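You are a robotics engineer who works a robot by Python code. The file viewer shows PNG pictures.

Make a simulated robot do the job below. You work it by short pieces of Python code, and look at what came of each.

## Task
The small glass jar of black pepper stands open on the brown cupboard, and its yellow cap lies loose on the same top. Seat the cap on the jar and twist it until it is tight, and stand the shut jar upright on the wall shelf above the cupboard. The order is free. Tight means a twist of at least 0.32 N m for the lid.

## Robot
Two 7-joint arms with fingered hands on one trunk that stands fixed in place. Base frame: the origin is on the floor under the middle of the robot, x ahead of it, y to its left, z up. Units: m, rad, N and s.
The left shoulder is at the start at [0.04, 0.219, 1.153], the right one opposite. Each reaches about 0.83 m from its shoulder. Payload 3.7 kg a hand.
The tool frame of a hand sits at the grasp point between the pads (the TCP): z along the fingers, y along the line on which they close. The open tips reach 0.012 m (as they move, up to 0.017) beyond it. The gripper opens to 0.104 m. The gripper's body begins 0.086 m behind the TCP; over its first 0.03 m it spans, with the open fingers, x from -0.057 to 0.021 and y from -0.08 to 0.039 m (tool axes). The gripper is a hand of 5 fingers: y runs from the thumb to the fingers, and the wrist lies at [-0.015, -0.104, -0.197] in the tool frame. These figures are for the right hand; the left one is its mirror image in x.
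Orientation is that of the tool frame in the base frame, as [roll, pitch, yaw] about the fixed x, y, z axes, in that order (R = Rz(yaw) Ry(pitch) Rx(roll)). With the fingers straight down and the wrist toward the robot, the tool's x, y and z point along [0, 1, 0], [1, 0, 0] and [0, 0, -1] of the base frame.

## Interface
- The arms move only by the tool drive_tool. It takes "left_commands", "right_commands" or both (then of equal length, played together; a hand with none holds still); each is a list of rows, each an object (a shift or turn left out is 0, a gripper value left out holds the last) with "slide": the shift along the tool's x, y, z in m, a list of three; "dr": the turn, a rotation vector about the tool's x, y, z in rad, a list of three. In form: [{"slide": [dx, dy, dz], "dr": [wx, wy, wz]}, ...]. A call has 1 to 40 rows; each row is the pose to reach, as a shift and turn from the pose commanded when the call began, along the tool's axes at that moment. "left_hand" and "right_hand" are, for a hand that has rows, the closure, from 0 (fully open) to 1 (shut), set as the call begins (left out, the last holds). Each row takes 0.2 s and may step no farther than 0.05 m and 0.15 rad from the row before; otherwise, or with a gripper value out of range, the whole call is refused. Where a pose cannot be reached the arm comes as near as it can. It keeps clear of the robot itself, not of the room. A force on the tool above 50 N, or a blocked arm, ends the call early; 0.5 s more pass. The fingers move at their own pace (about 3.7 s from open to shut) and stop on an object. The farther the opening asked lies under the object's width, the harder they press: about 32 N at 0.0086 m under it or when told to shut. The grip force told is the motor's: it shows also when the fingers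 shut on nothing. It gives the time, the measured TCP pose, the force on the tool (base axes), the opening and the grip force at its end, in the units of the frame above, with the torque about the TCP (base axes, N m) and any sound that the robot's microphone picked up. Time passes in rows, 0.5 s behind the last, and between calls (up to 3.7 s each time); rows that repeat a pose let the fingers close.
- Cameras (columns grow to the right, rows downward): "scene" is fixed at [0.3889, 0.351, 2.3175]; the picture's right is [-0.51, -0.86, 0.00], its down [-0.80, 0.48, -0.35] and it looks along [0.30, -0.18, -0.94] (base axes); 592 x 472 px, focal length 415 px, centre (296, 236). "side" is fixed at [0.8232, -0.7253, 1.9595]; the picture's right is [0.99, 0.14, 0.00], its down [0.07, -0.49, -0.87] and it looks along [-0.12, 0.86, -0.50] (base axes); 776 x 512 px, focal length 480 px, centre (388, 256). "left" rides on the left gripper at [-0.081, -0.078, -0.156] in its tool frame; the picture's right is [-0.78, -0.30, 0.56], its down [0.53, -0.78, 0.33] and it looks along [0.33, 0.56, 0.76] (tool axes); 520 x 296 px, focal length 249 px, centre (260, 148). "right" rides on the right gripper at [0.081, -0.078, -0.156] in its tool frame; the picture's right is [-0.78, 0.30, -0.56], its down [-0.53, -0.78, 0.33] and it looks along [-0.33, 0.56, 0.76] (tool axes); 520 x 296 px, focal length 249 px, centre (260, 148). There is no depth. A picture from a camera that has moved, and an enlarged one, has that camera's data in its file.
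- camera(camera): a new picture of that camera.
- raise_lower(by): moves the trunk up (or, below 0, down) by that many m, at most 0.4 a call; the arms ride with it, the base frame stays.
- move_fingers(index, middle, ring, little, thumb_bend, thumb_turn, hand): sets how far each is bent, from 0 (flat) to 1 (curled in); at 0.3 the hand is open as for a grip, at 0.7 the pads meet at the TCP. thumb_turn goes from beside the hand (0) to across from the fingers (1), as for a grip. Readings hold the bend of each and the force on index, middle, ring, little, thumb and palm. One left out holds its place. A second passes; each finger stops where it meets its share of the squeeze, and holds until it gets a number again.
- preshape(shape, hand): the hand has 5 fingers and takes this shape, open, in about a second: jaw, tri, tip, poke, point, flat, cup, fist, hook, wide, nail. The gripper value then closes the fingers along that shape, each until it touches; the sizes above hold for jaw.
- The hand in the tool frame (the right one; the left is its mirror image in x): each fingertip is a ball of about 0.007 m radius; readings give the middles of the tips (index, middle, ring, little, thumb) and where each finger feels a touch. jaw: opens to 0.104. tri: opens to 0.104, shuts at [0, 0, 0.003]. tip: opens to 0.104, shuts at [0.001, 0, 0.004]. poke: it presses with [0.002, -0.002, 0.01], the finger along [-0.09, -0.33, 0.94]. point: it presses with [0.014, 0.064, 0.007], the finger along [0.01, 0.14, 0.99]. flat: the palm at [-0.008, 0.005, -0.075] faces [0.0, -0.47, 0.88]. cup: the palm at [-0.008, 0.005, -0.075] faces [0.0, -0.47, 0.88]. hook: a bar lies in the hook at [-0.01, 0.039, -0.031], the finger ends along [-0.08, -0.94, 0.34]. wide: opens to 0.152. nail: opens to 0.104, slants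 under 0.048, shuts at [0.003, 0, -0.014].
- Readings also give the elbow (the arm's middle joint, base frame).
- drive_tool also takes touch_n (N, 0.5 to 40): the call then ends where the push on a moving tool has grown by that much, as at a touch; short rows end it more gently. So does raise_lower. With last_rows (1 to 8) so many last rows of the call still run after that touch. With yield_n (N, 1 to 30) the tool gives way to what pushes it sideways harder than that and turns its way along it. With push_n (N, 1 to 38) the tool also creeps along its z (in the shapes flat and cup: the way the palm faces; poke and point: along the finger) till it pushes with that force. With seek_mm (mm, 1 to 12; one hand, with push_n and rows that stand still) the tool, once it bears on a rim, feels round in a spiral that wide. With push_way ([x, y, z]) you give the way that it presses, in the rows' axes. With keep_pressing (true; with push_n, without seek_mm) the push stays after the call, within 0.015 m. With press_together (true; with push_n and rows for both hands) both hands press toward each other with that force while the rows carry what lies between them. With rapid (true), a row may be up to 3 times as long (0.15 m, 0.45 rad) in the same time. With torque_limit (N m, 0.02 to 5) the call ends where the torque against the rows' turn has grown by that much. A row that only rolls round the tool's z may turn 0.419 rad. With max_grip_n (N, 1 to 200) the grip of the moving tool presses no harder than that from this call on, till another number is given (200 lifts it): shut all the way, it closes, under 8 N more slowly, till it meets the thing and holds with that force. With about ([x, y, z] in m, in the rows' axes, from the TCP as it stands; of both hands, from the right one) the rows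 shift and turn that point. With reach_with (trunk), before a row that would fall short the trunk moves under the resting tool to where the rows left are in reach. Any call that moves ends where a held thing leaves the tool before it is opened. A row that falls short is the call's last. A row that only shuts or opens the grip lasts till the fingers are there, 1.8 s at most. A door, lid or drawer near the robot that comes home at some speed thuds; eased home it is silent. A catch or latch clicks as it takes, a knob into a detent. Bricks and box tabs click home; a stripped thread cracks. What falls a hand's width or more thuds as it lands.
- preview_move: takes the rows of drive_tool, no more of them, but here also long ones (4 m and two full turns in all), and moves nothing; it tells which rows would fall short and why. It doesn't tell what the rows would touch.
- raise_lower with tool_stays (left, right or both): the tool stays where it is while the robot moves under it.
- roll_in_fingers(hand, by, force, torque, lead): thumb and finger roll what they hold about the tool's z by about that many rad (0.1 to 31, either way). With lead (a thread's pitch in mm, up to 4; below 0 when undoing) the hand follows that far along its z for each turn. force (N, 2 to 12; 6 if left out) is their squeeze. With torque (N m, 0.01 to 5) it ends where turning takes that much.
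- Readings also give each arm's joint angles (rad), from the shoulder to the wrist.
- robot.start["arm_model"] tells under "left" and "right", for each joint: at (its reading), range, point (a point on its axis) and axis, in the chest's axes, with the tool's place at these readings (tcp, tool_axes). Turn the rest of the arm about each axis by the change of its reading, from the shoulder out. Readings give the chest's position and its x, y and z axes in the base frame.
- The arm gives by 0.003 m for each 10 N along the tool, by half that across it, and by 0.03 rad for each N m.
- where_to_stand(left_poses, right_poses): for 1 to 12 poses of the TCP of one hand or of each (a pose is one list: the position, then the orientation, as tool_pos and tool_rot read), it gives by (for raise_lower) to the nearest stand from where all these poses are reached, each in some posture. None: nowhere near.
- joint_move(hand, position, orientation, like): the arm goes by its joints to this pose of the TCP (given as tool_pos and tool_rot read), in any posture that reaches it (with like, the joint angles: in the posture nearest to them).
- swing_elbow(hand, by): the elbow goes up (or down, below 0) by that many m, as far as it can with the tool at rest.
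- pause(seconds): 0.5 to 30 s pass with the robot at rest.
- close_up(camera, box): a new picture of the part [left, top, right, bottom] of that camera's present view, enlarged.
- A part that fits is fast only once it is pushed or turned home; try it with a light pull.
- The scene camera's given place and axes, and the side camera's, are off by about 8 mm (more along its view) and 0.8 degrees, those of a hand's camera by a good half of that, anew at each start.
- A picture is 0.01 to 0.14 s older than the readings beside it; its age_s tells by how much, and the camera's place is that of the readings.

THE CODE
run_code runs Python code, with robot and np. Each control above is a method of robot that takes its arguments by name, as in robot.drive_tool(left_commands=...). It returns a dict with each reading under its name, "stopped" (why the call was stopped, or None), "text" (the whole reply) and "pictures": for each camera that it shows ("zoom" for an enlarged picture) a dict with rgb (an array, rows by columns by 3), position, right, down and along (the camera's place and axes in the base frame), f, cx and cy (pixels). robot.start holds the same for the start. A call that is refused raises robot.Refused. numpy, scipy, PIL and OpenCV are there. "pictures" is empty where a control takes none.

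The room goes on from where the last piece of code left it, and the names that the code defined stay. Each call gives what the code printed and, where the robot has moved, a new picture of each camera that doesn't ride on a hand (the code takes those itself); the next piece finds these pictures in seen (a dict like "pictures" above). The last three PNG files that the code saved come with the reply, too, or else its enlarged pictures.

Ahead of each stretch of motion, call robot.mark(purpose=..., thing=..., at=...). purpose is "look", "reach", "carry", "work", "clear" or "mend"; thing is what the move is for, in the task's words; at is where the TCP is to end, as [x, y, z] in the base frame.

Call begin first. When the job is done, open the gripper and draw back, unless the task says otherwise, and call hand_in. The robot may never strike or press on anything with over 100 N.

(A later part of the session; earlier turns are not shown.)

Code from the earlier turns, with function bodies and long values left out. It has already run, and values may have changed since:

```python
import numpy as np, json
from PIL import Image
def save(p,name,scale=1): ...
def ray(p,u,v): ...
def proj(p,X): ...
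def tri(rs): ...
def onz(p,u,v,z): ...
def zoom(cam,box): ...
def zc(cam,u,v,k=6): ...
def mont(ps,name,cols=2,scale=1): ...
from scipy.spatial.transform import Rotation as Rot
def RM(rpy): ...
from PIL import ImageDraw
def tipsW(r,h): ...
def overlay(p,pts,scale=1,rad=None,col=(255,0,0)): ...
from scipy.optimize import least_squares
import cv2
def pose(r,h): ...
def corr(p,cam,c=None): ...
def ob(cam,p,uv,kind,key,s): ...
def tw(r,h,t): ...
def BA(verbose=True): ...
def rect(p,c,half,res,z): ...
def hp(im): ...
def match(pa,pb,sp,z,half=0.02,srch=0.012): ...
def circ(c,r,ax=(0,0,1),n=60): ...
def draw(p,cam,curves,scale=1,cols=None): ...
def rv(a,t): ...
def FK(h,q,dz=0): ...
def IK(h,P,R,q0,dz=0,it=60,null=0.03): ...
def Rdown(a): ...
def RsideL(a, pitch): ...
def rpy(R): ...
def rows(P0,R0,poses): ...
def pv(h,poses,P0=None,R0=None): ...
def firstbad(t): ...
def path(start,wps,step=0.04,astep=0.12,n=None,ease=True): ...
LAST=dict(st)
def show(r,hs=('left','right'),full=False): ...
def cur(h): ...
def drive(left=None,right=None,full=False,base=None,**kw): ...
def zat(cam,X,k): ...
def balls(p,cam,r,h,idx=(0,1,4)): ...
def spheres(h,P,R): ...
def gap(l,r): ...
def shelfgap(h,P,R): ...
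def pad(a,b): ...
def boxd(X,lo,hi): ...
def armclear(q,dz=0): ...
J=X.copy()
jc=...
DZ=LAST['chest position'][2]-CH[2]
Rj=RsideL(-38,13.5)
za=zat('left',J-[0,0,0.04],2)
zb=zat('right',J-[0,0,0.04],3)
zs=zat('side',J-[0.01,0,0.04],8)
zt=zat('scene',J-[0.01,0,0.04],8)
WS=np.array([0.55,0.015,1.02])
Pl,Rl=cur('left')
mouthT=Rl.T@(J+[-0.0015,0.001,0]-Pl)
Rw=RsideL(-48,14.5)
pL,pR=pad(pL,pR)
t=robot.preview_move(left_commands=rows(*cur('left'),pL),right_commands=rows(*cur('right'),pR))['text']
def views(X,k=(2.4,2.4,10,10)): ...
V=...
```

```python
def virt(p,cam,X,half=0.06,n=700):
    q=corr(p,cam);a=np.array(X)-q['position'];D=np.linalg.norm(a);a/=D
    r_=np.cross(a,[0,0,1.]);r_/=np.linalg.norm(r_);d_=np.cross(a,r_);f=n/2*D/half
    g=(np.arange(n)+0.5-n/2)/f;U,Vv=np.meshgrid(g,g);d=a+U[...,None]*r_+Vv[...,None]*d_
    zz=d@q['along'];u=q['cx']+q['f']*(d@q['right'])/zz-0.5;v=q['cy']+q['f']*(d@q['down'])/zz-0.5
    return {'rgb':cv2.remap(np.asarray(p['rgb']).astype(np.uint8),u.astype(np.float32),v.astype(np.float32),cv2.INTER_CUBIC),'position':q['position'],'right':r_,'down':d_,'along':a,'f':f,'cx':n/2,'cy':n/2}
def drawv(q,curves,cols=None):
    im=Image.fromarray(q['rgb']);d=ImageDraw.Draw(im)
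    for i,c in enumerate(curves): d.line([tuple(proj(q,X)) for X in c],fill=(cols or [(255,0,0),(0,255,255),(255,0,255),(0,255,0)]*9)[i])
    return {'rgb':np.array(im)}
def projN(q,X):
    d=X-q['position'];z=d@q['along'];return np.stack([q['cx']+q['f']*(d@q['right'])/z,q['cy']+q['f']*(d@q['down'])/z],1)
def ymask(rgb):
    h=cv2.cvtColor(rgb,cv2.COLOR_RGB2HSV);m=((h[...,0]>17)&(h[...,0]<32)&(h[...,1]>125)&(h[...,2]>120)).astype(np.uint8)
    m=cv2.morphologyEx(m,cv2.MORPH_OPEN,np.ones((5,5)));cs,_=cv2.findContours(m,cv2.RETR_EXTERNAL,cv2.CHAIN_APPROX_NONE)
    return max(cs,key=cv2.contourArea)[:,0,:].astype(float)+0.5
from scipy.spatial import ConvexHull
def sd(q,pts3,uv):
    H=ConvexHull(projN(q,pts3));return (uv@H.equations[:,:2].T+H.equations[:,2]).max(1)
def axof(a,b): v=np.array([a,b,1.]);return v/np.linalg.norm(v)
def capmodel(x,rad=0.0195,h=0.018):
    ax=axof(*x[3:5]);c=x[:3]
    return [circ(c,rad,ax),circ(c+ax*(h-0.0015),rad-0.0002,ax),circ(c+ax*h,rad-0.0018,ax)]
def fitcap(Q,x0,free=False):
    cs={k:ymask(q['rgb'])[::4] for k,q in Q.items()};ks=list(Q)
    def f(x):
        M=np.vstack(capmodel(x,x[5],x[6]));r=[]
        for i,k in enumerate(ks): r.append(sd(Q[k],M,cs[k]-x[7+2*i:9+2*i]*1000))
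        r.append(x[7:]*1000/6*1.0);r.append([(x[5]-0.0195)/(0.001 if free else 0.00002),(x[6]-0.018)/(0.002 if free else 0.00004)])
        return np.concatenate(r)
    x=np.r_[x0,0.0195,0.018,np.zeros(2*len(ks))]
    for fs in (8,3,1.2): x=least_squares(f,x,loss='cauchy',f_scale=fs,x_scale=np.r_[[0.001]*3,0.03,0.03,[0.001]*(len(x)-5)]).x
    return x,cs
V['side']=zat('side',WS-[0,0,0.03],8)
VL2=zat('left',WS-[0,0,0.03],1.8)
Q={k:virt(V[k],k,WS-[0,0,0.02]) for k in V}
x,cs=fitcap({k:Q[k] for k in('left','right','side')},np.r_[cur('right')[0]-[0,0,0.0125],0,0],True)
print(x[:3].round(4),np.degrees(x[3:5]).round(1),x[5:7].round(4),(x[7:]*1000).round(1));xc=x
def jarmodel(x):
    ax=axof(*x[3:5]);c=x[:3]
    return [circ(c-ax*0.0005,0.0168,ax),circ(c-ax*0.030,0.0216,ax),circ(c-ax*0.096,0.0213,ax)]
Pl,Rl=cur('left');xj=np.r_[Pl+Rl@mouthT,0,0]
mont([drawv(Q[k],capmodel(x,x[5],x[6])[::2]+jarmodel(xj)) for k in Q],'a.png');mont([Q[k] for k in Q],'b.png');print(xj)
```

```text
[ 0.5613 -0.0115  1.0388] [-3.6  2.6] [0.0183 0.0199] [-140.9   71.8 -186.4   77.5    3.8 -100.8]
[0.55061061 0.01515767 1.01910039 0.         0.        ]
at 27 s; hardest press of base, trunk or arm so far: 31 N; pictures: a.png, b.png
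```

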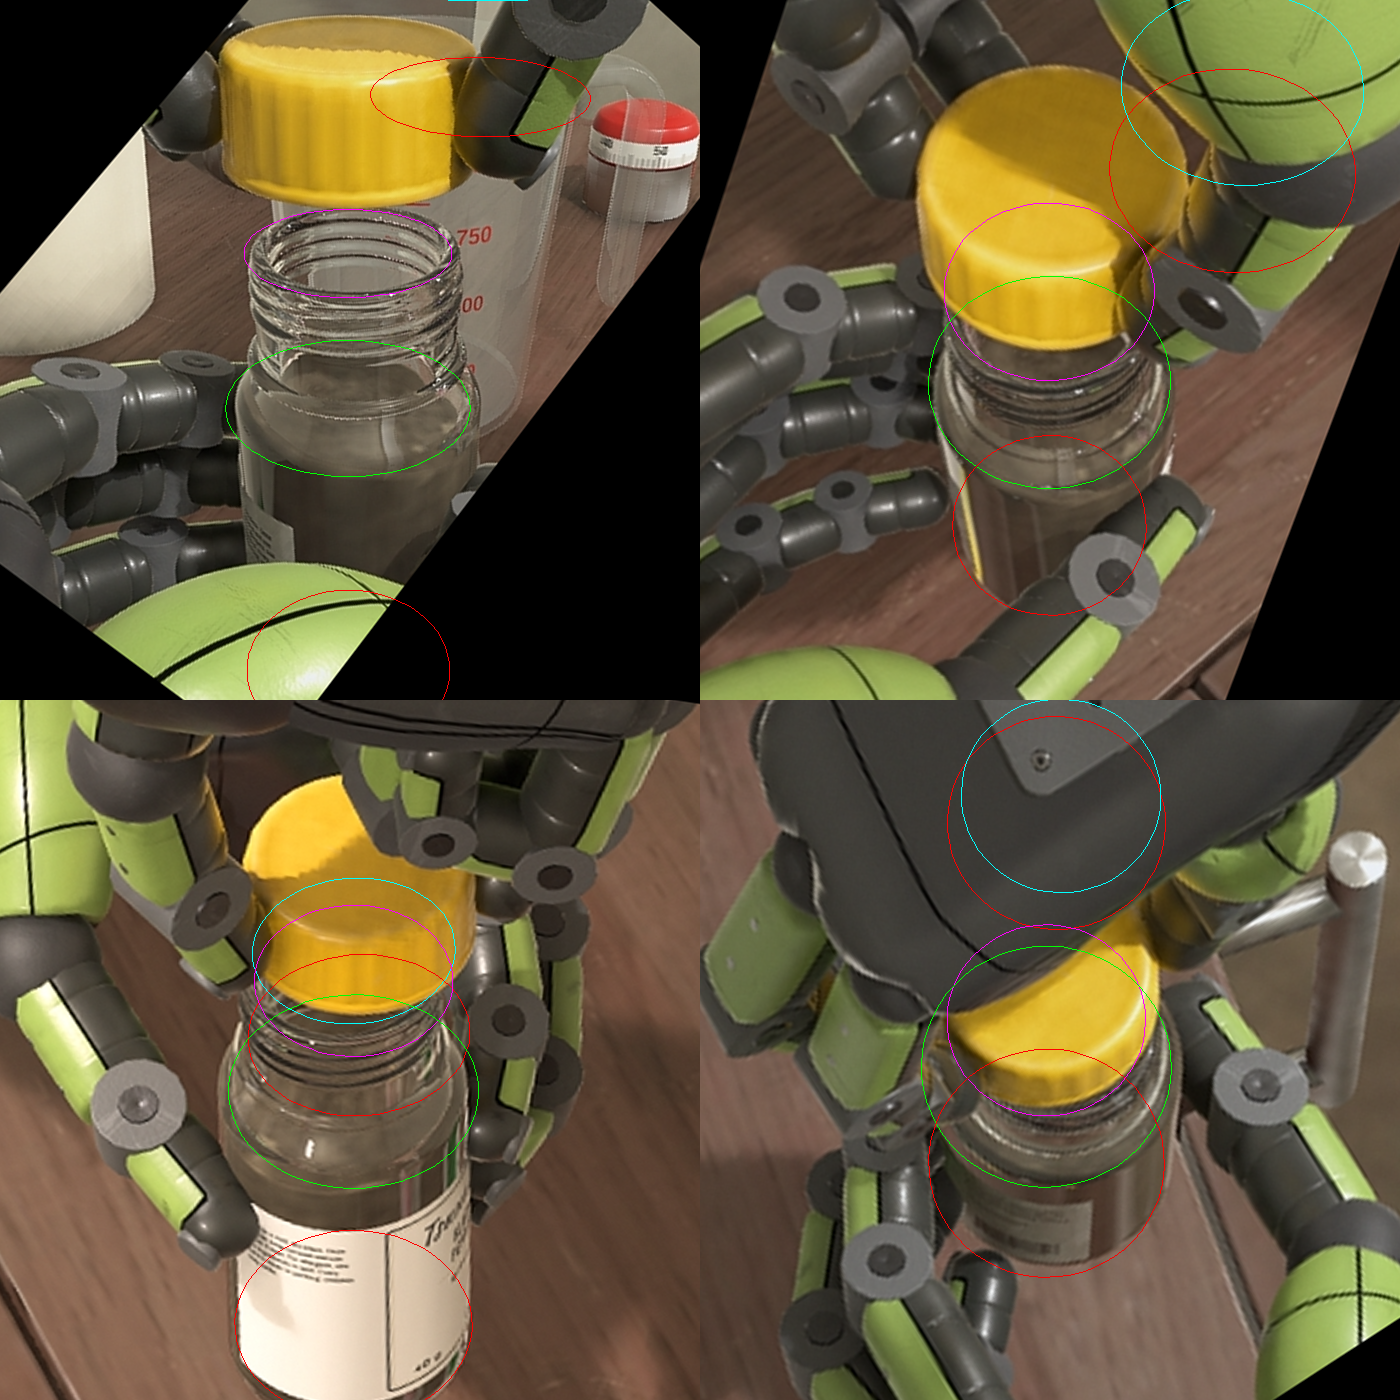

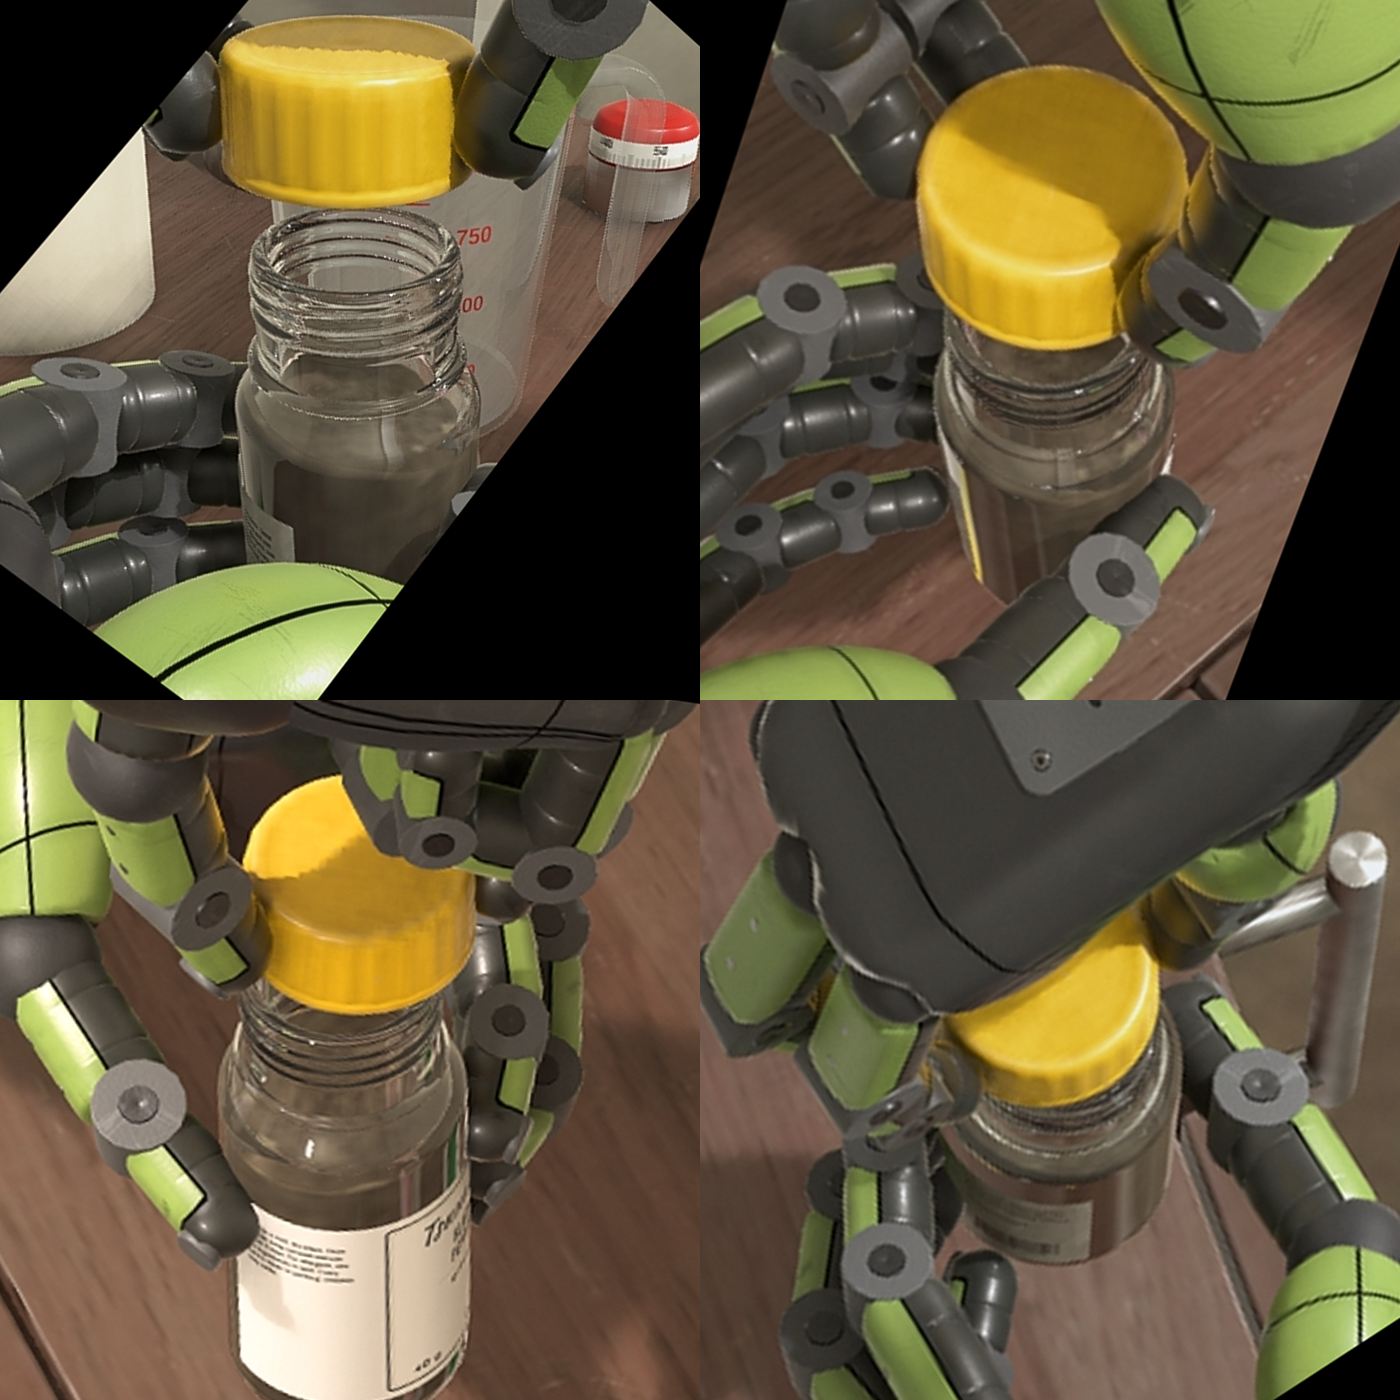

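```python
off={'left':(0,0),'right':(700,0),'side':(0,700),'scene':(700,700)}
capP={'left':[(221,60),(222,110),(223,160),(475,48),(350,16),(280,22),(420,22),(352,207),(280,198),(430,198),(245,185)],
 'right':[(1055,66),(1000,77),(950,113),(918,180),(922,240),(945,305),(1000,341),(1060,350),(1105,341),(1188,175),(1160,112),(1115,78)],
 'side':[(243,870),(262,820),(300,787),(335,776),(475,900),(470,945),(440,990),(400,1008),(360,1013),(310,1004)],
 'scene':[(1050,1105),(1010,1097),(1100,1093),(1135,1060),(1159,990)]}
bodyP={'left':[(237,420),(241,490),(246,560),(481,405),(476,465)],
 'right':[(932,385),(938,430),(1175,400),(1173,450),(962,560),(990,597)],
 'side':[(220,1100),(223,1170),(228,1300),(229,1330),(468,1100),(469,1200),(471,1320),(250,1375),(440,1390)],
 'scene':[(1183,1060),(1177,1130),(1060,1263),(1000,1247),(1120,1248),(1160,1205)]}
mouthP={'left':[(355,210),(300,216),(410,217),(355,296),(300,290),(410,289),(253,252),(456,252)]}
neckP={'left':[(249,285),(462,285)],'side':[(241,1010),(442,1010)],'right':[(946,330)]}
def fitboth(Q,capP,bodyP,mouthP,neckP,xc0,xj0):
    ks=list(Q)
    def f(x):
        r=[];Mc=np.vstack(capmodel(x[:5],x[10],x[11]));ax=axof(*x[8:10]);c=x[5:8]
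        Mb=np.vstack([circ(c-ax*0.030,x[12],ax),circ(c-ax*0.095,x[12],ax),circ(c-ax*0.099,x[12]-0.004,ax)]);Mm=circ(c-ax*0.0005,x[13],ax);Mn=np.vstack([circ(c-ax*0.003,x[14],ax),circ(c-ax*0.012,x[14],ax)])
        for i,k in enumerate(ks):
            o=np.array(off[k])+x[15+2*i:17+2*i]*1000
            for D,M in((capP,Mc),(bodyP,Mb),(mouthP,Mm),(neckP,Mn)):
                if k in D: r.append(sd(Q[k],M,np.array(D[k])-o)/1.2)
        r.append(x[15:]*1000/6);r.append((x[10:15]-[0.0195,0.018,0.0215,0.0165,0.017])/0.001)
        return np.concatenate(r)
    x=np.r_[xc0,xj0,0.0195,0.018,0.0215,0.0165,0.017,np.zeros(2*len(ks))]
    s_=least_squares(f,x,x_scale=0.001);x=s_.x;sg=np.sqrt(np.diag(np.linalg.pinv(s_.jac.T@s_.jac)))
    print('cap',x[:3].round(4),np.degrees(x[3:5]).round(1),'+-',np.degrees(sg[3:5]).round(1),'jar',x[5:8].round(4),np.degrees(x[8:10]).round(1),'+-',np.degrees(sg[8:10]).round(1))
    print('dims',x[10:15].round(4),'offs',(x[15:]*1000).round(1),'rms',np.sqrt(np.mean(s_.fun**2)))
    return x
x=fitboth(Q,capP,bodyP,mouthP,neckP,np.r_[cur('right')[0]-[0,0,0.0125],0,0],xj)
Pr,Rr=cur('right');Pl,Rl=cur('left')
capT=Rr.T@(x[:3]-Pr);capA=Rr.T@axof(*x[3:5]);mouthT=Rl.T@(x[5:8]-Pl);jarA=Rl.T@axof(*x[8:10]);print(capT,capA,mouthT,jarA);XF=x
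mont([drawv(Q[k],capmodel(x[:5],x[10],x[11])[::2]+jarmodel(x[5:10])) for k in Q],'a.png')
```

```text
cap [0.5509 0.0141 1.0344] [-0.3 -1. ] +- [0.5 0.4] jar [0.5477 0.0139 1.0211] [-1.3  1.3] +- [0.1 0.1]
dims [0.0192 0.0179 0.0215 0.0159 0.0171] offs [-5.7  4.6 -5.2  9.5  6.5 -0.2 -2.3  4.8] rms 1.201738277067015
[-0.0007659  -0.00176674  0.01163192] [-0.01376656 -0.01089994 -0.99984582] [-0.04460299 -0.00414854 -0.01447602] [-0.95878215 -0.00335523 -0.28412239]
at 27 s; hardest press of base, trunk or arm so far: 31 N; pictures: a.png
```

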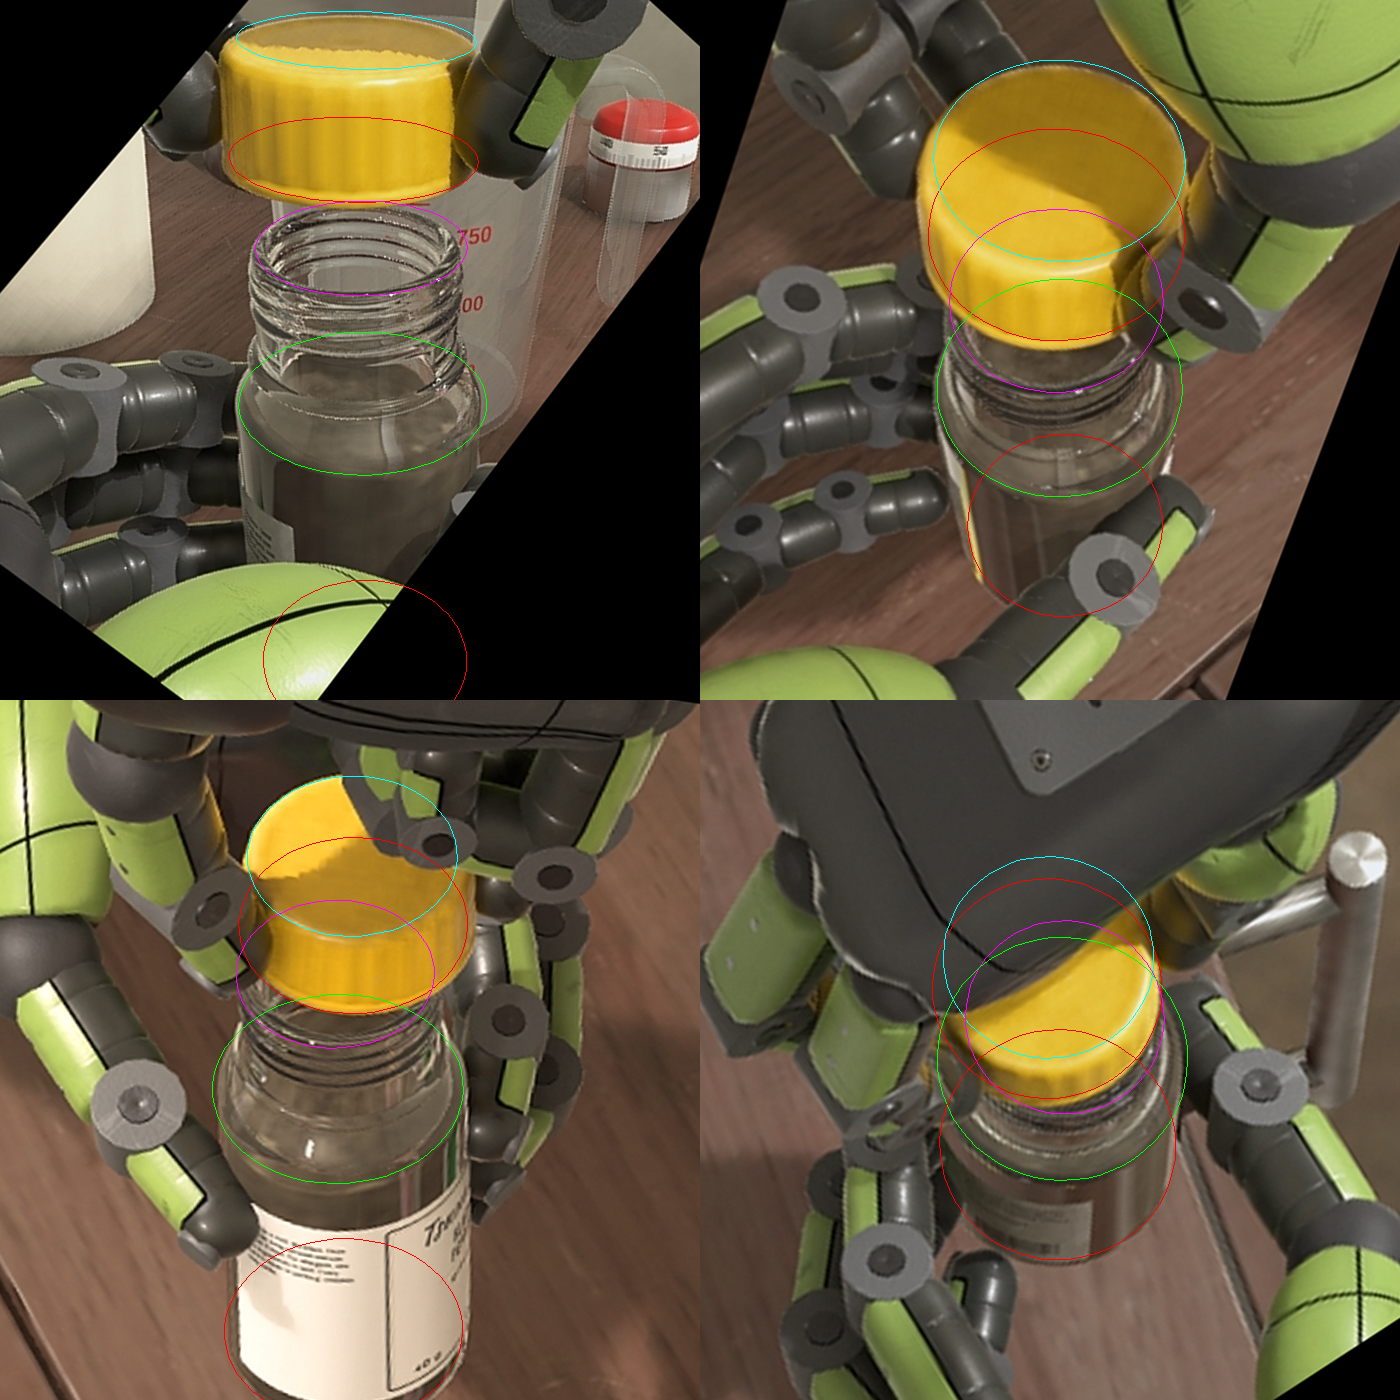

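```python
def align(a,b=(0,0,1)):
    a=np.array(a)/np.linalg.norm(a);b=np.array(b,float);v=np.cross(a,b);s_=np.linalg.norm(v)
    return Rot.from_rotvec(v/s_*np.arctan2(s_,a@b)).as_matrix()
M=XF[5:8].copy()
Rl2=align(Rl@jarA)@Rl;Pl2=M-Rl2@mouthT
capA=np.array([-0.007,-0.006,-1.]);Rr2=align(Rr@capA)@Rr;Pr2=M+[0,0,0.002]-Rr2@capT
robot.mark(purpose='carry',thing='yellow cap onto the jar',at=(Pr2-[0,0,0.009]).tolist())
r=drive(left=path(cur('left'),[(Pl2,Rl2)],n=3),right=path(cur('right'),[(Pr2,Rr2)],n=3))
def look(X,name='a.png',ks=('left','right','side','scene')):
    global V,Q
    V={c:zat(c,X-[0,0,0.015],{'left':2.2,'right':2.2,'side':8,'scene':10}[c]) for c in ks}
    Q={k:virt(V[k],k,X-[0,0,0.02]) for k in V};mont([Q[k] for k in Q],name)
look(M)
```

```text
t 28.7 stopped: None
  * left_touch [[-0.0044, 0.0183, 0.0021], [0.0109, 0.0189, 0.0042], [0.0281, 0.0176, -0.0001], None, [-0.0003, -0.0222, 0.0035]]
  * right_touch [[0.0073, 0.0185, 0.0037], [-0.0078, 0.017, 0.0029], None, None, [0.0021, -0.0196, 0.0031]]
  * left joints allow a turn about the tool's z of [4.189, -2.269]
  * right joints allow a turn about the tool's z of [2.443, 0.0]
  * hardest press of base, trunk or arm so far 31 N
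  * stops so far 1
   left tool_pos [0.5506, 0.0146, 0.9744]
   left tool_rot [-3.116, 1.285, 2.327]
   left wrist_force [-0.1, 0.3, -1.2]
   left torque [0.0, -0.02, 0.01]
   left grip_width 0.0278
   left finger_force 29.7
   left finger forces [15.1, 9.9, 4.2, 0.0, 30.4, 0.0]
   right tool_pos [0.5474, 0.0148, 1.0351]
   right tool_rot [-3.129, 0.006, 2.442]
   right wrist_force [0.4, -0.3, 0.3]
   right torque [0.02, -0.02, 0.02]
   right grip_width 0.0317
   right finger_force 16.2
   right finger forces [6.6, 7.7, 0.1, 0.0, 14.4, 0.1]
at 29 s; hardest press of base, trunk or arm so far: 31 N; pictures: scene, side, a.png
```

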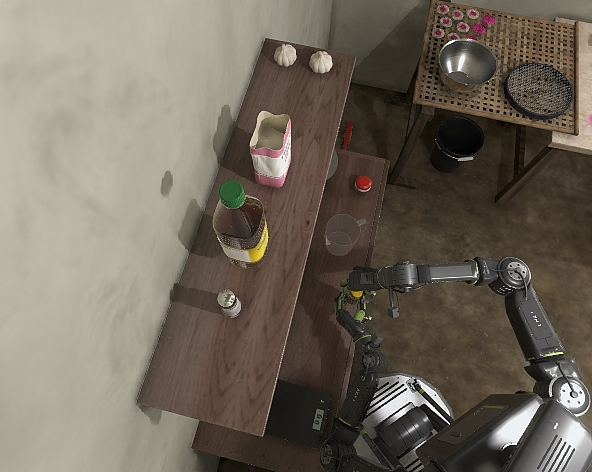

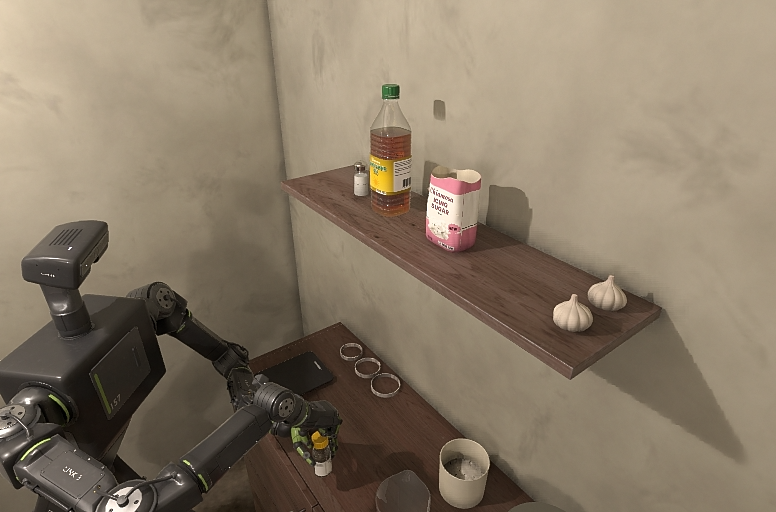

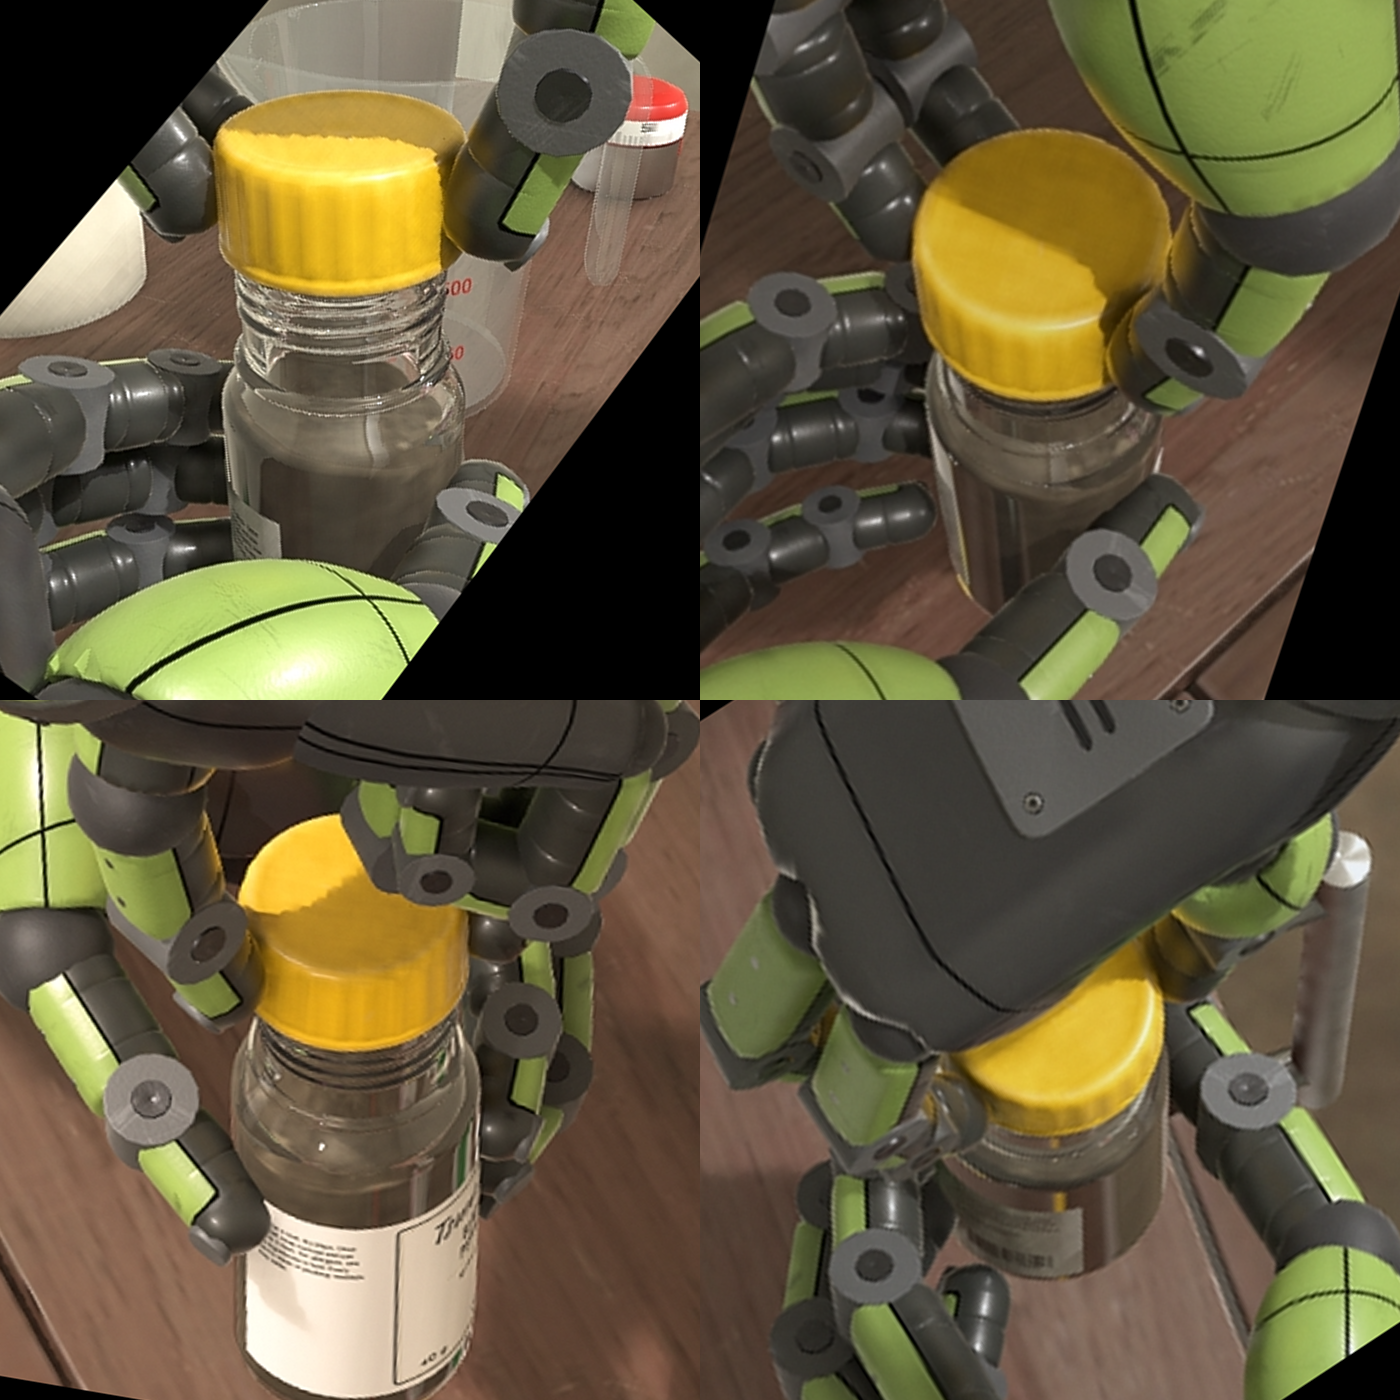

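```python
Pr,Rr=cur('right');z_above=Pr[2]
r=drive(right=[(Pr+[0.0002,-0.0002,-0.0012*(i+1)],Rr) for i in range(13)],touch_n=3,full=True)
look(M)
```

```text
t 31.8 stopped: None
  * left_touch [[-0.0048, 0.018, 0.0013], [0.0111, 0.0196, 0.0046], [0.0274, 0.0177, 0.0], None, [0.001, -0.0229, 0.0034]]
  * right_touch [[0.0075, 0.0176, 0.0045], [-0.0069, 0.017, 0.0032], None, None, [0.0011, -0.0202, 0.003]]
  * right joints allow a turn about the tool's z of [2.443, 0.0]
  * hardest press of base, trunk or arm so far 31 N
  * stops so far 1
   left tool_pos [0.5513, 0.0148, 0.9751]
   left tool_rot [-3.12, 1.286, 2.326]
   left wrist_force [-0.1, 0.6, -4.3]
   left torque [0.06, 0.01, 0.01]
   left grip_width 0.0278
   left finger_force 29.9
   left finger forces [14.8, 9.9, 4.4, 0.0, 30.5, 0.0]
   left fingertips [[-0.0064, 0.0215, 0.0051], [0.0119, 0.0229, 0.0036], [0.0274, 0.0236, 0.0001], [0.0428, 0.0182, -0.0116], [-0.0006, -0.027, 0.0034]]
   left bend [0.59, 0.58, 0.59, 0.64, 0.55, 1.0]
   left joint angles [0.412, 0.377, -0.895, 1.885, -0.496, -0.934, 2.456]
   left elbow [0.172, 0.3225, 0.9634]
   right tool_pos [0.549, 0.0162, 1.0201]
   right tool_rot [-3.13, 0.007, 2.443]
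   right wrist_force [0.0, -0.2, 3.3]
   right torque [0.04, -0.02, -0.02]
   right grip_width 0.0315
   right finger_force 16.2
   right finger forces [8.4, 9.3, 0.0, 0.0, 15.9, 0.1]
   right fingertips [[0.0089, 0.0215, 0.004], [-0.0076, 0.0221, 0.002], [-0.0251, -0.0039, -0.0662], [-0.0367, -0.0061, -0.0709], [0.0, -0.025, 0.0032]]
   right bend [0.59, 0.59, 1.0, 1.0, 0.56, 1.0]
   right joint angles [1.484, 0.396, -1.478, 1.503, -1.824, 1.009, -2.869]
   right elbow [0.3362, -0.3243, 1.2096]
  chest [0.0035, 0.0006, 1.2316]
at 32 s; hardest press of base, trunk or arm so far: 31 N; pictures: scene, side, a.png
```

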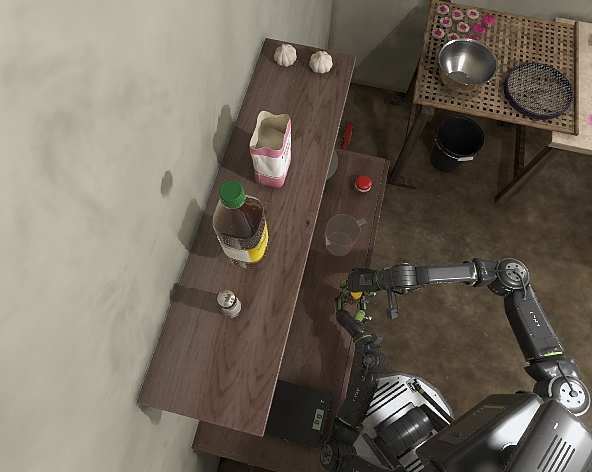

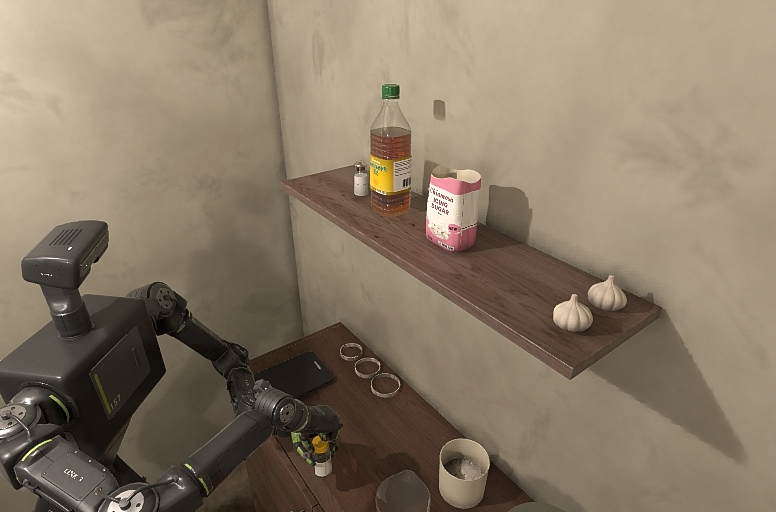

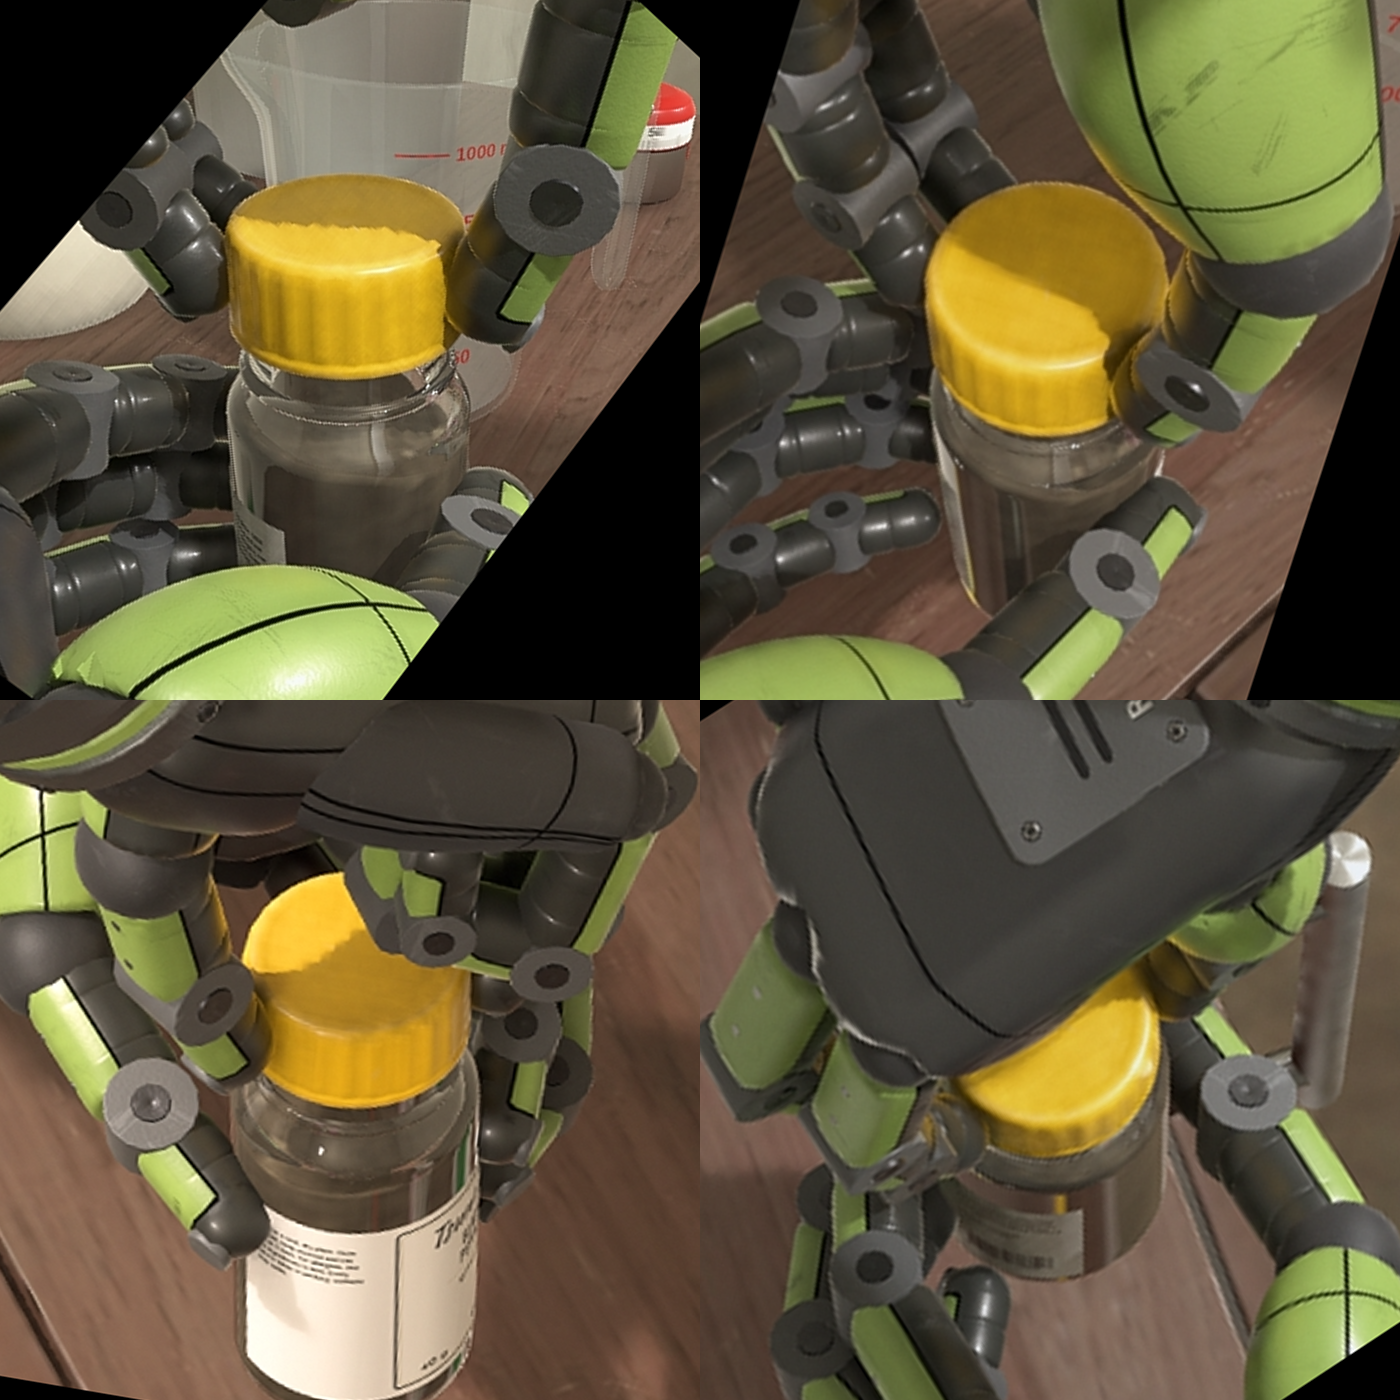

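```python
def twist(total,n,c=(0,-0.001,0.004),ease=True):
    P,R=cur('right');c=P+R@np.array(c);w=np.ones(n)
    if ease and n>4: w[0]=w[-1]=0.5
    out=[]
    for a in np.cumsum(w)/w.sum()*total:
        Z=rv([0,0,1],-a);out.append((c+Z@(P-c),Z@R))
    return out
def head(h='right'):
    R=cur(h)[1];return np.degrees(np.arctan2(R[1,1],R[0,1]))
p_=twist(2.3,19);t=pv('right',p_,*cur('right'));print(t)
r6=dict(LAST)
if 'every row' in t:
    robot.mark(purpose='work',thing='yellow cap: twist it tight on the jar',at=p_[-1][0].tolist())
    r=drive(right=p_,push_n=4,torque_limit=0.25,full=True);print(head())
    look(M)
```

```text
every row is in reach
t 35.9 stopped: None
  * left_touch [[-0.0037, 0.0176, 0.0021], [0.0118, 0.0188, 0.0037], [0.0277, 0.0182, 0.0005], None, [0.0011, -0.0232, 0.0029]]
  * right_touch [[0.0071, 0.0169, 0.0041], [-0.0072, 0.0169, 0.0034], None, None, [0.0013, -0.0211, 0.0031]]
  * right joints allow a turn about the tool's z of [0.175, -2.269]
  * hardest press of base, trunk or arm so far 31 N
  * stops so far 1
   left tool_pos [0.5513, 0.0159, 0.9759]
   left tool_rot [-3.122, 1.284, 2.322]
   left wrist_force [-0.8, -1.4, -5.0]
   left torque [0.01, -0.04, -0.05]
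   left grip_width 0.0278
   left finger_force 29.9
   left finger forces [15.2, 9.4, 4.7, 0.1, 30.6, 0.1]
   left fingertips [[-0.0036, 0.0217, 0.0043], [0.0119, 0.0229, 0.0036], [0.0274, 0.0236, 0.0001], [0.0428, 0.0182, -0.0116], [0.001, -0.0269, 0.0031]]
   left bend [0.59, 0.58, 0.59, 0.64, 0.56, 1.0]
   left joint angles [0.412, 0.377, -0.897, 1.885, -0.496, -0.934, 2.456]
   left elbow [0.1734, 0.3225, 0.9618]
   right tool_pos [0.5486, 0.0151, 1.0183]
   right tool_rot [-3.128, 0.013, 0.151]
   right wrist_force [1.0, 0.5, 4.4]
   right torque [0.01, -0.04, 0.08]
   right grip_width 0.0314
   right finger_force 16.1
   right finger forces [7.8, 8.3, 0.0, 0.0, 15.4, 0.1]
   right fingertips [[0.0087, 0.0209, 0.0037], [-0.008, 0.021, 0.0038], [-0.0251, -0.0039, -0.0662], [-0.0367, -0.0061, -0.0709], [0.0, -0.025, 0.0032]]
   right bend [0.59, 0.59, 1.0, 1.0, 0.56, 1.0]
   right joint angles [1.534, -0.237, -1.543, 0.768, -2.061, 2.037, -0.826]
   right elbow [0.3441, -0.1233, 1.2196]
  chest [0.0037, 0.0014, 1.2299]
-81.3584620536891
at 36 s; hardest press of base, trunk or arm so far: 31 N; pictures: scene, side, a.png
```

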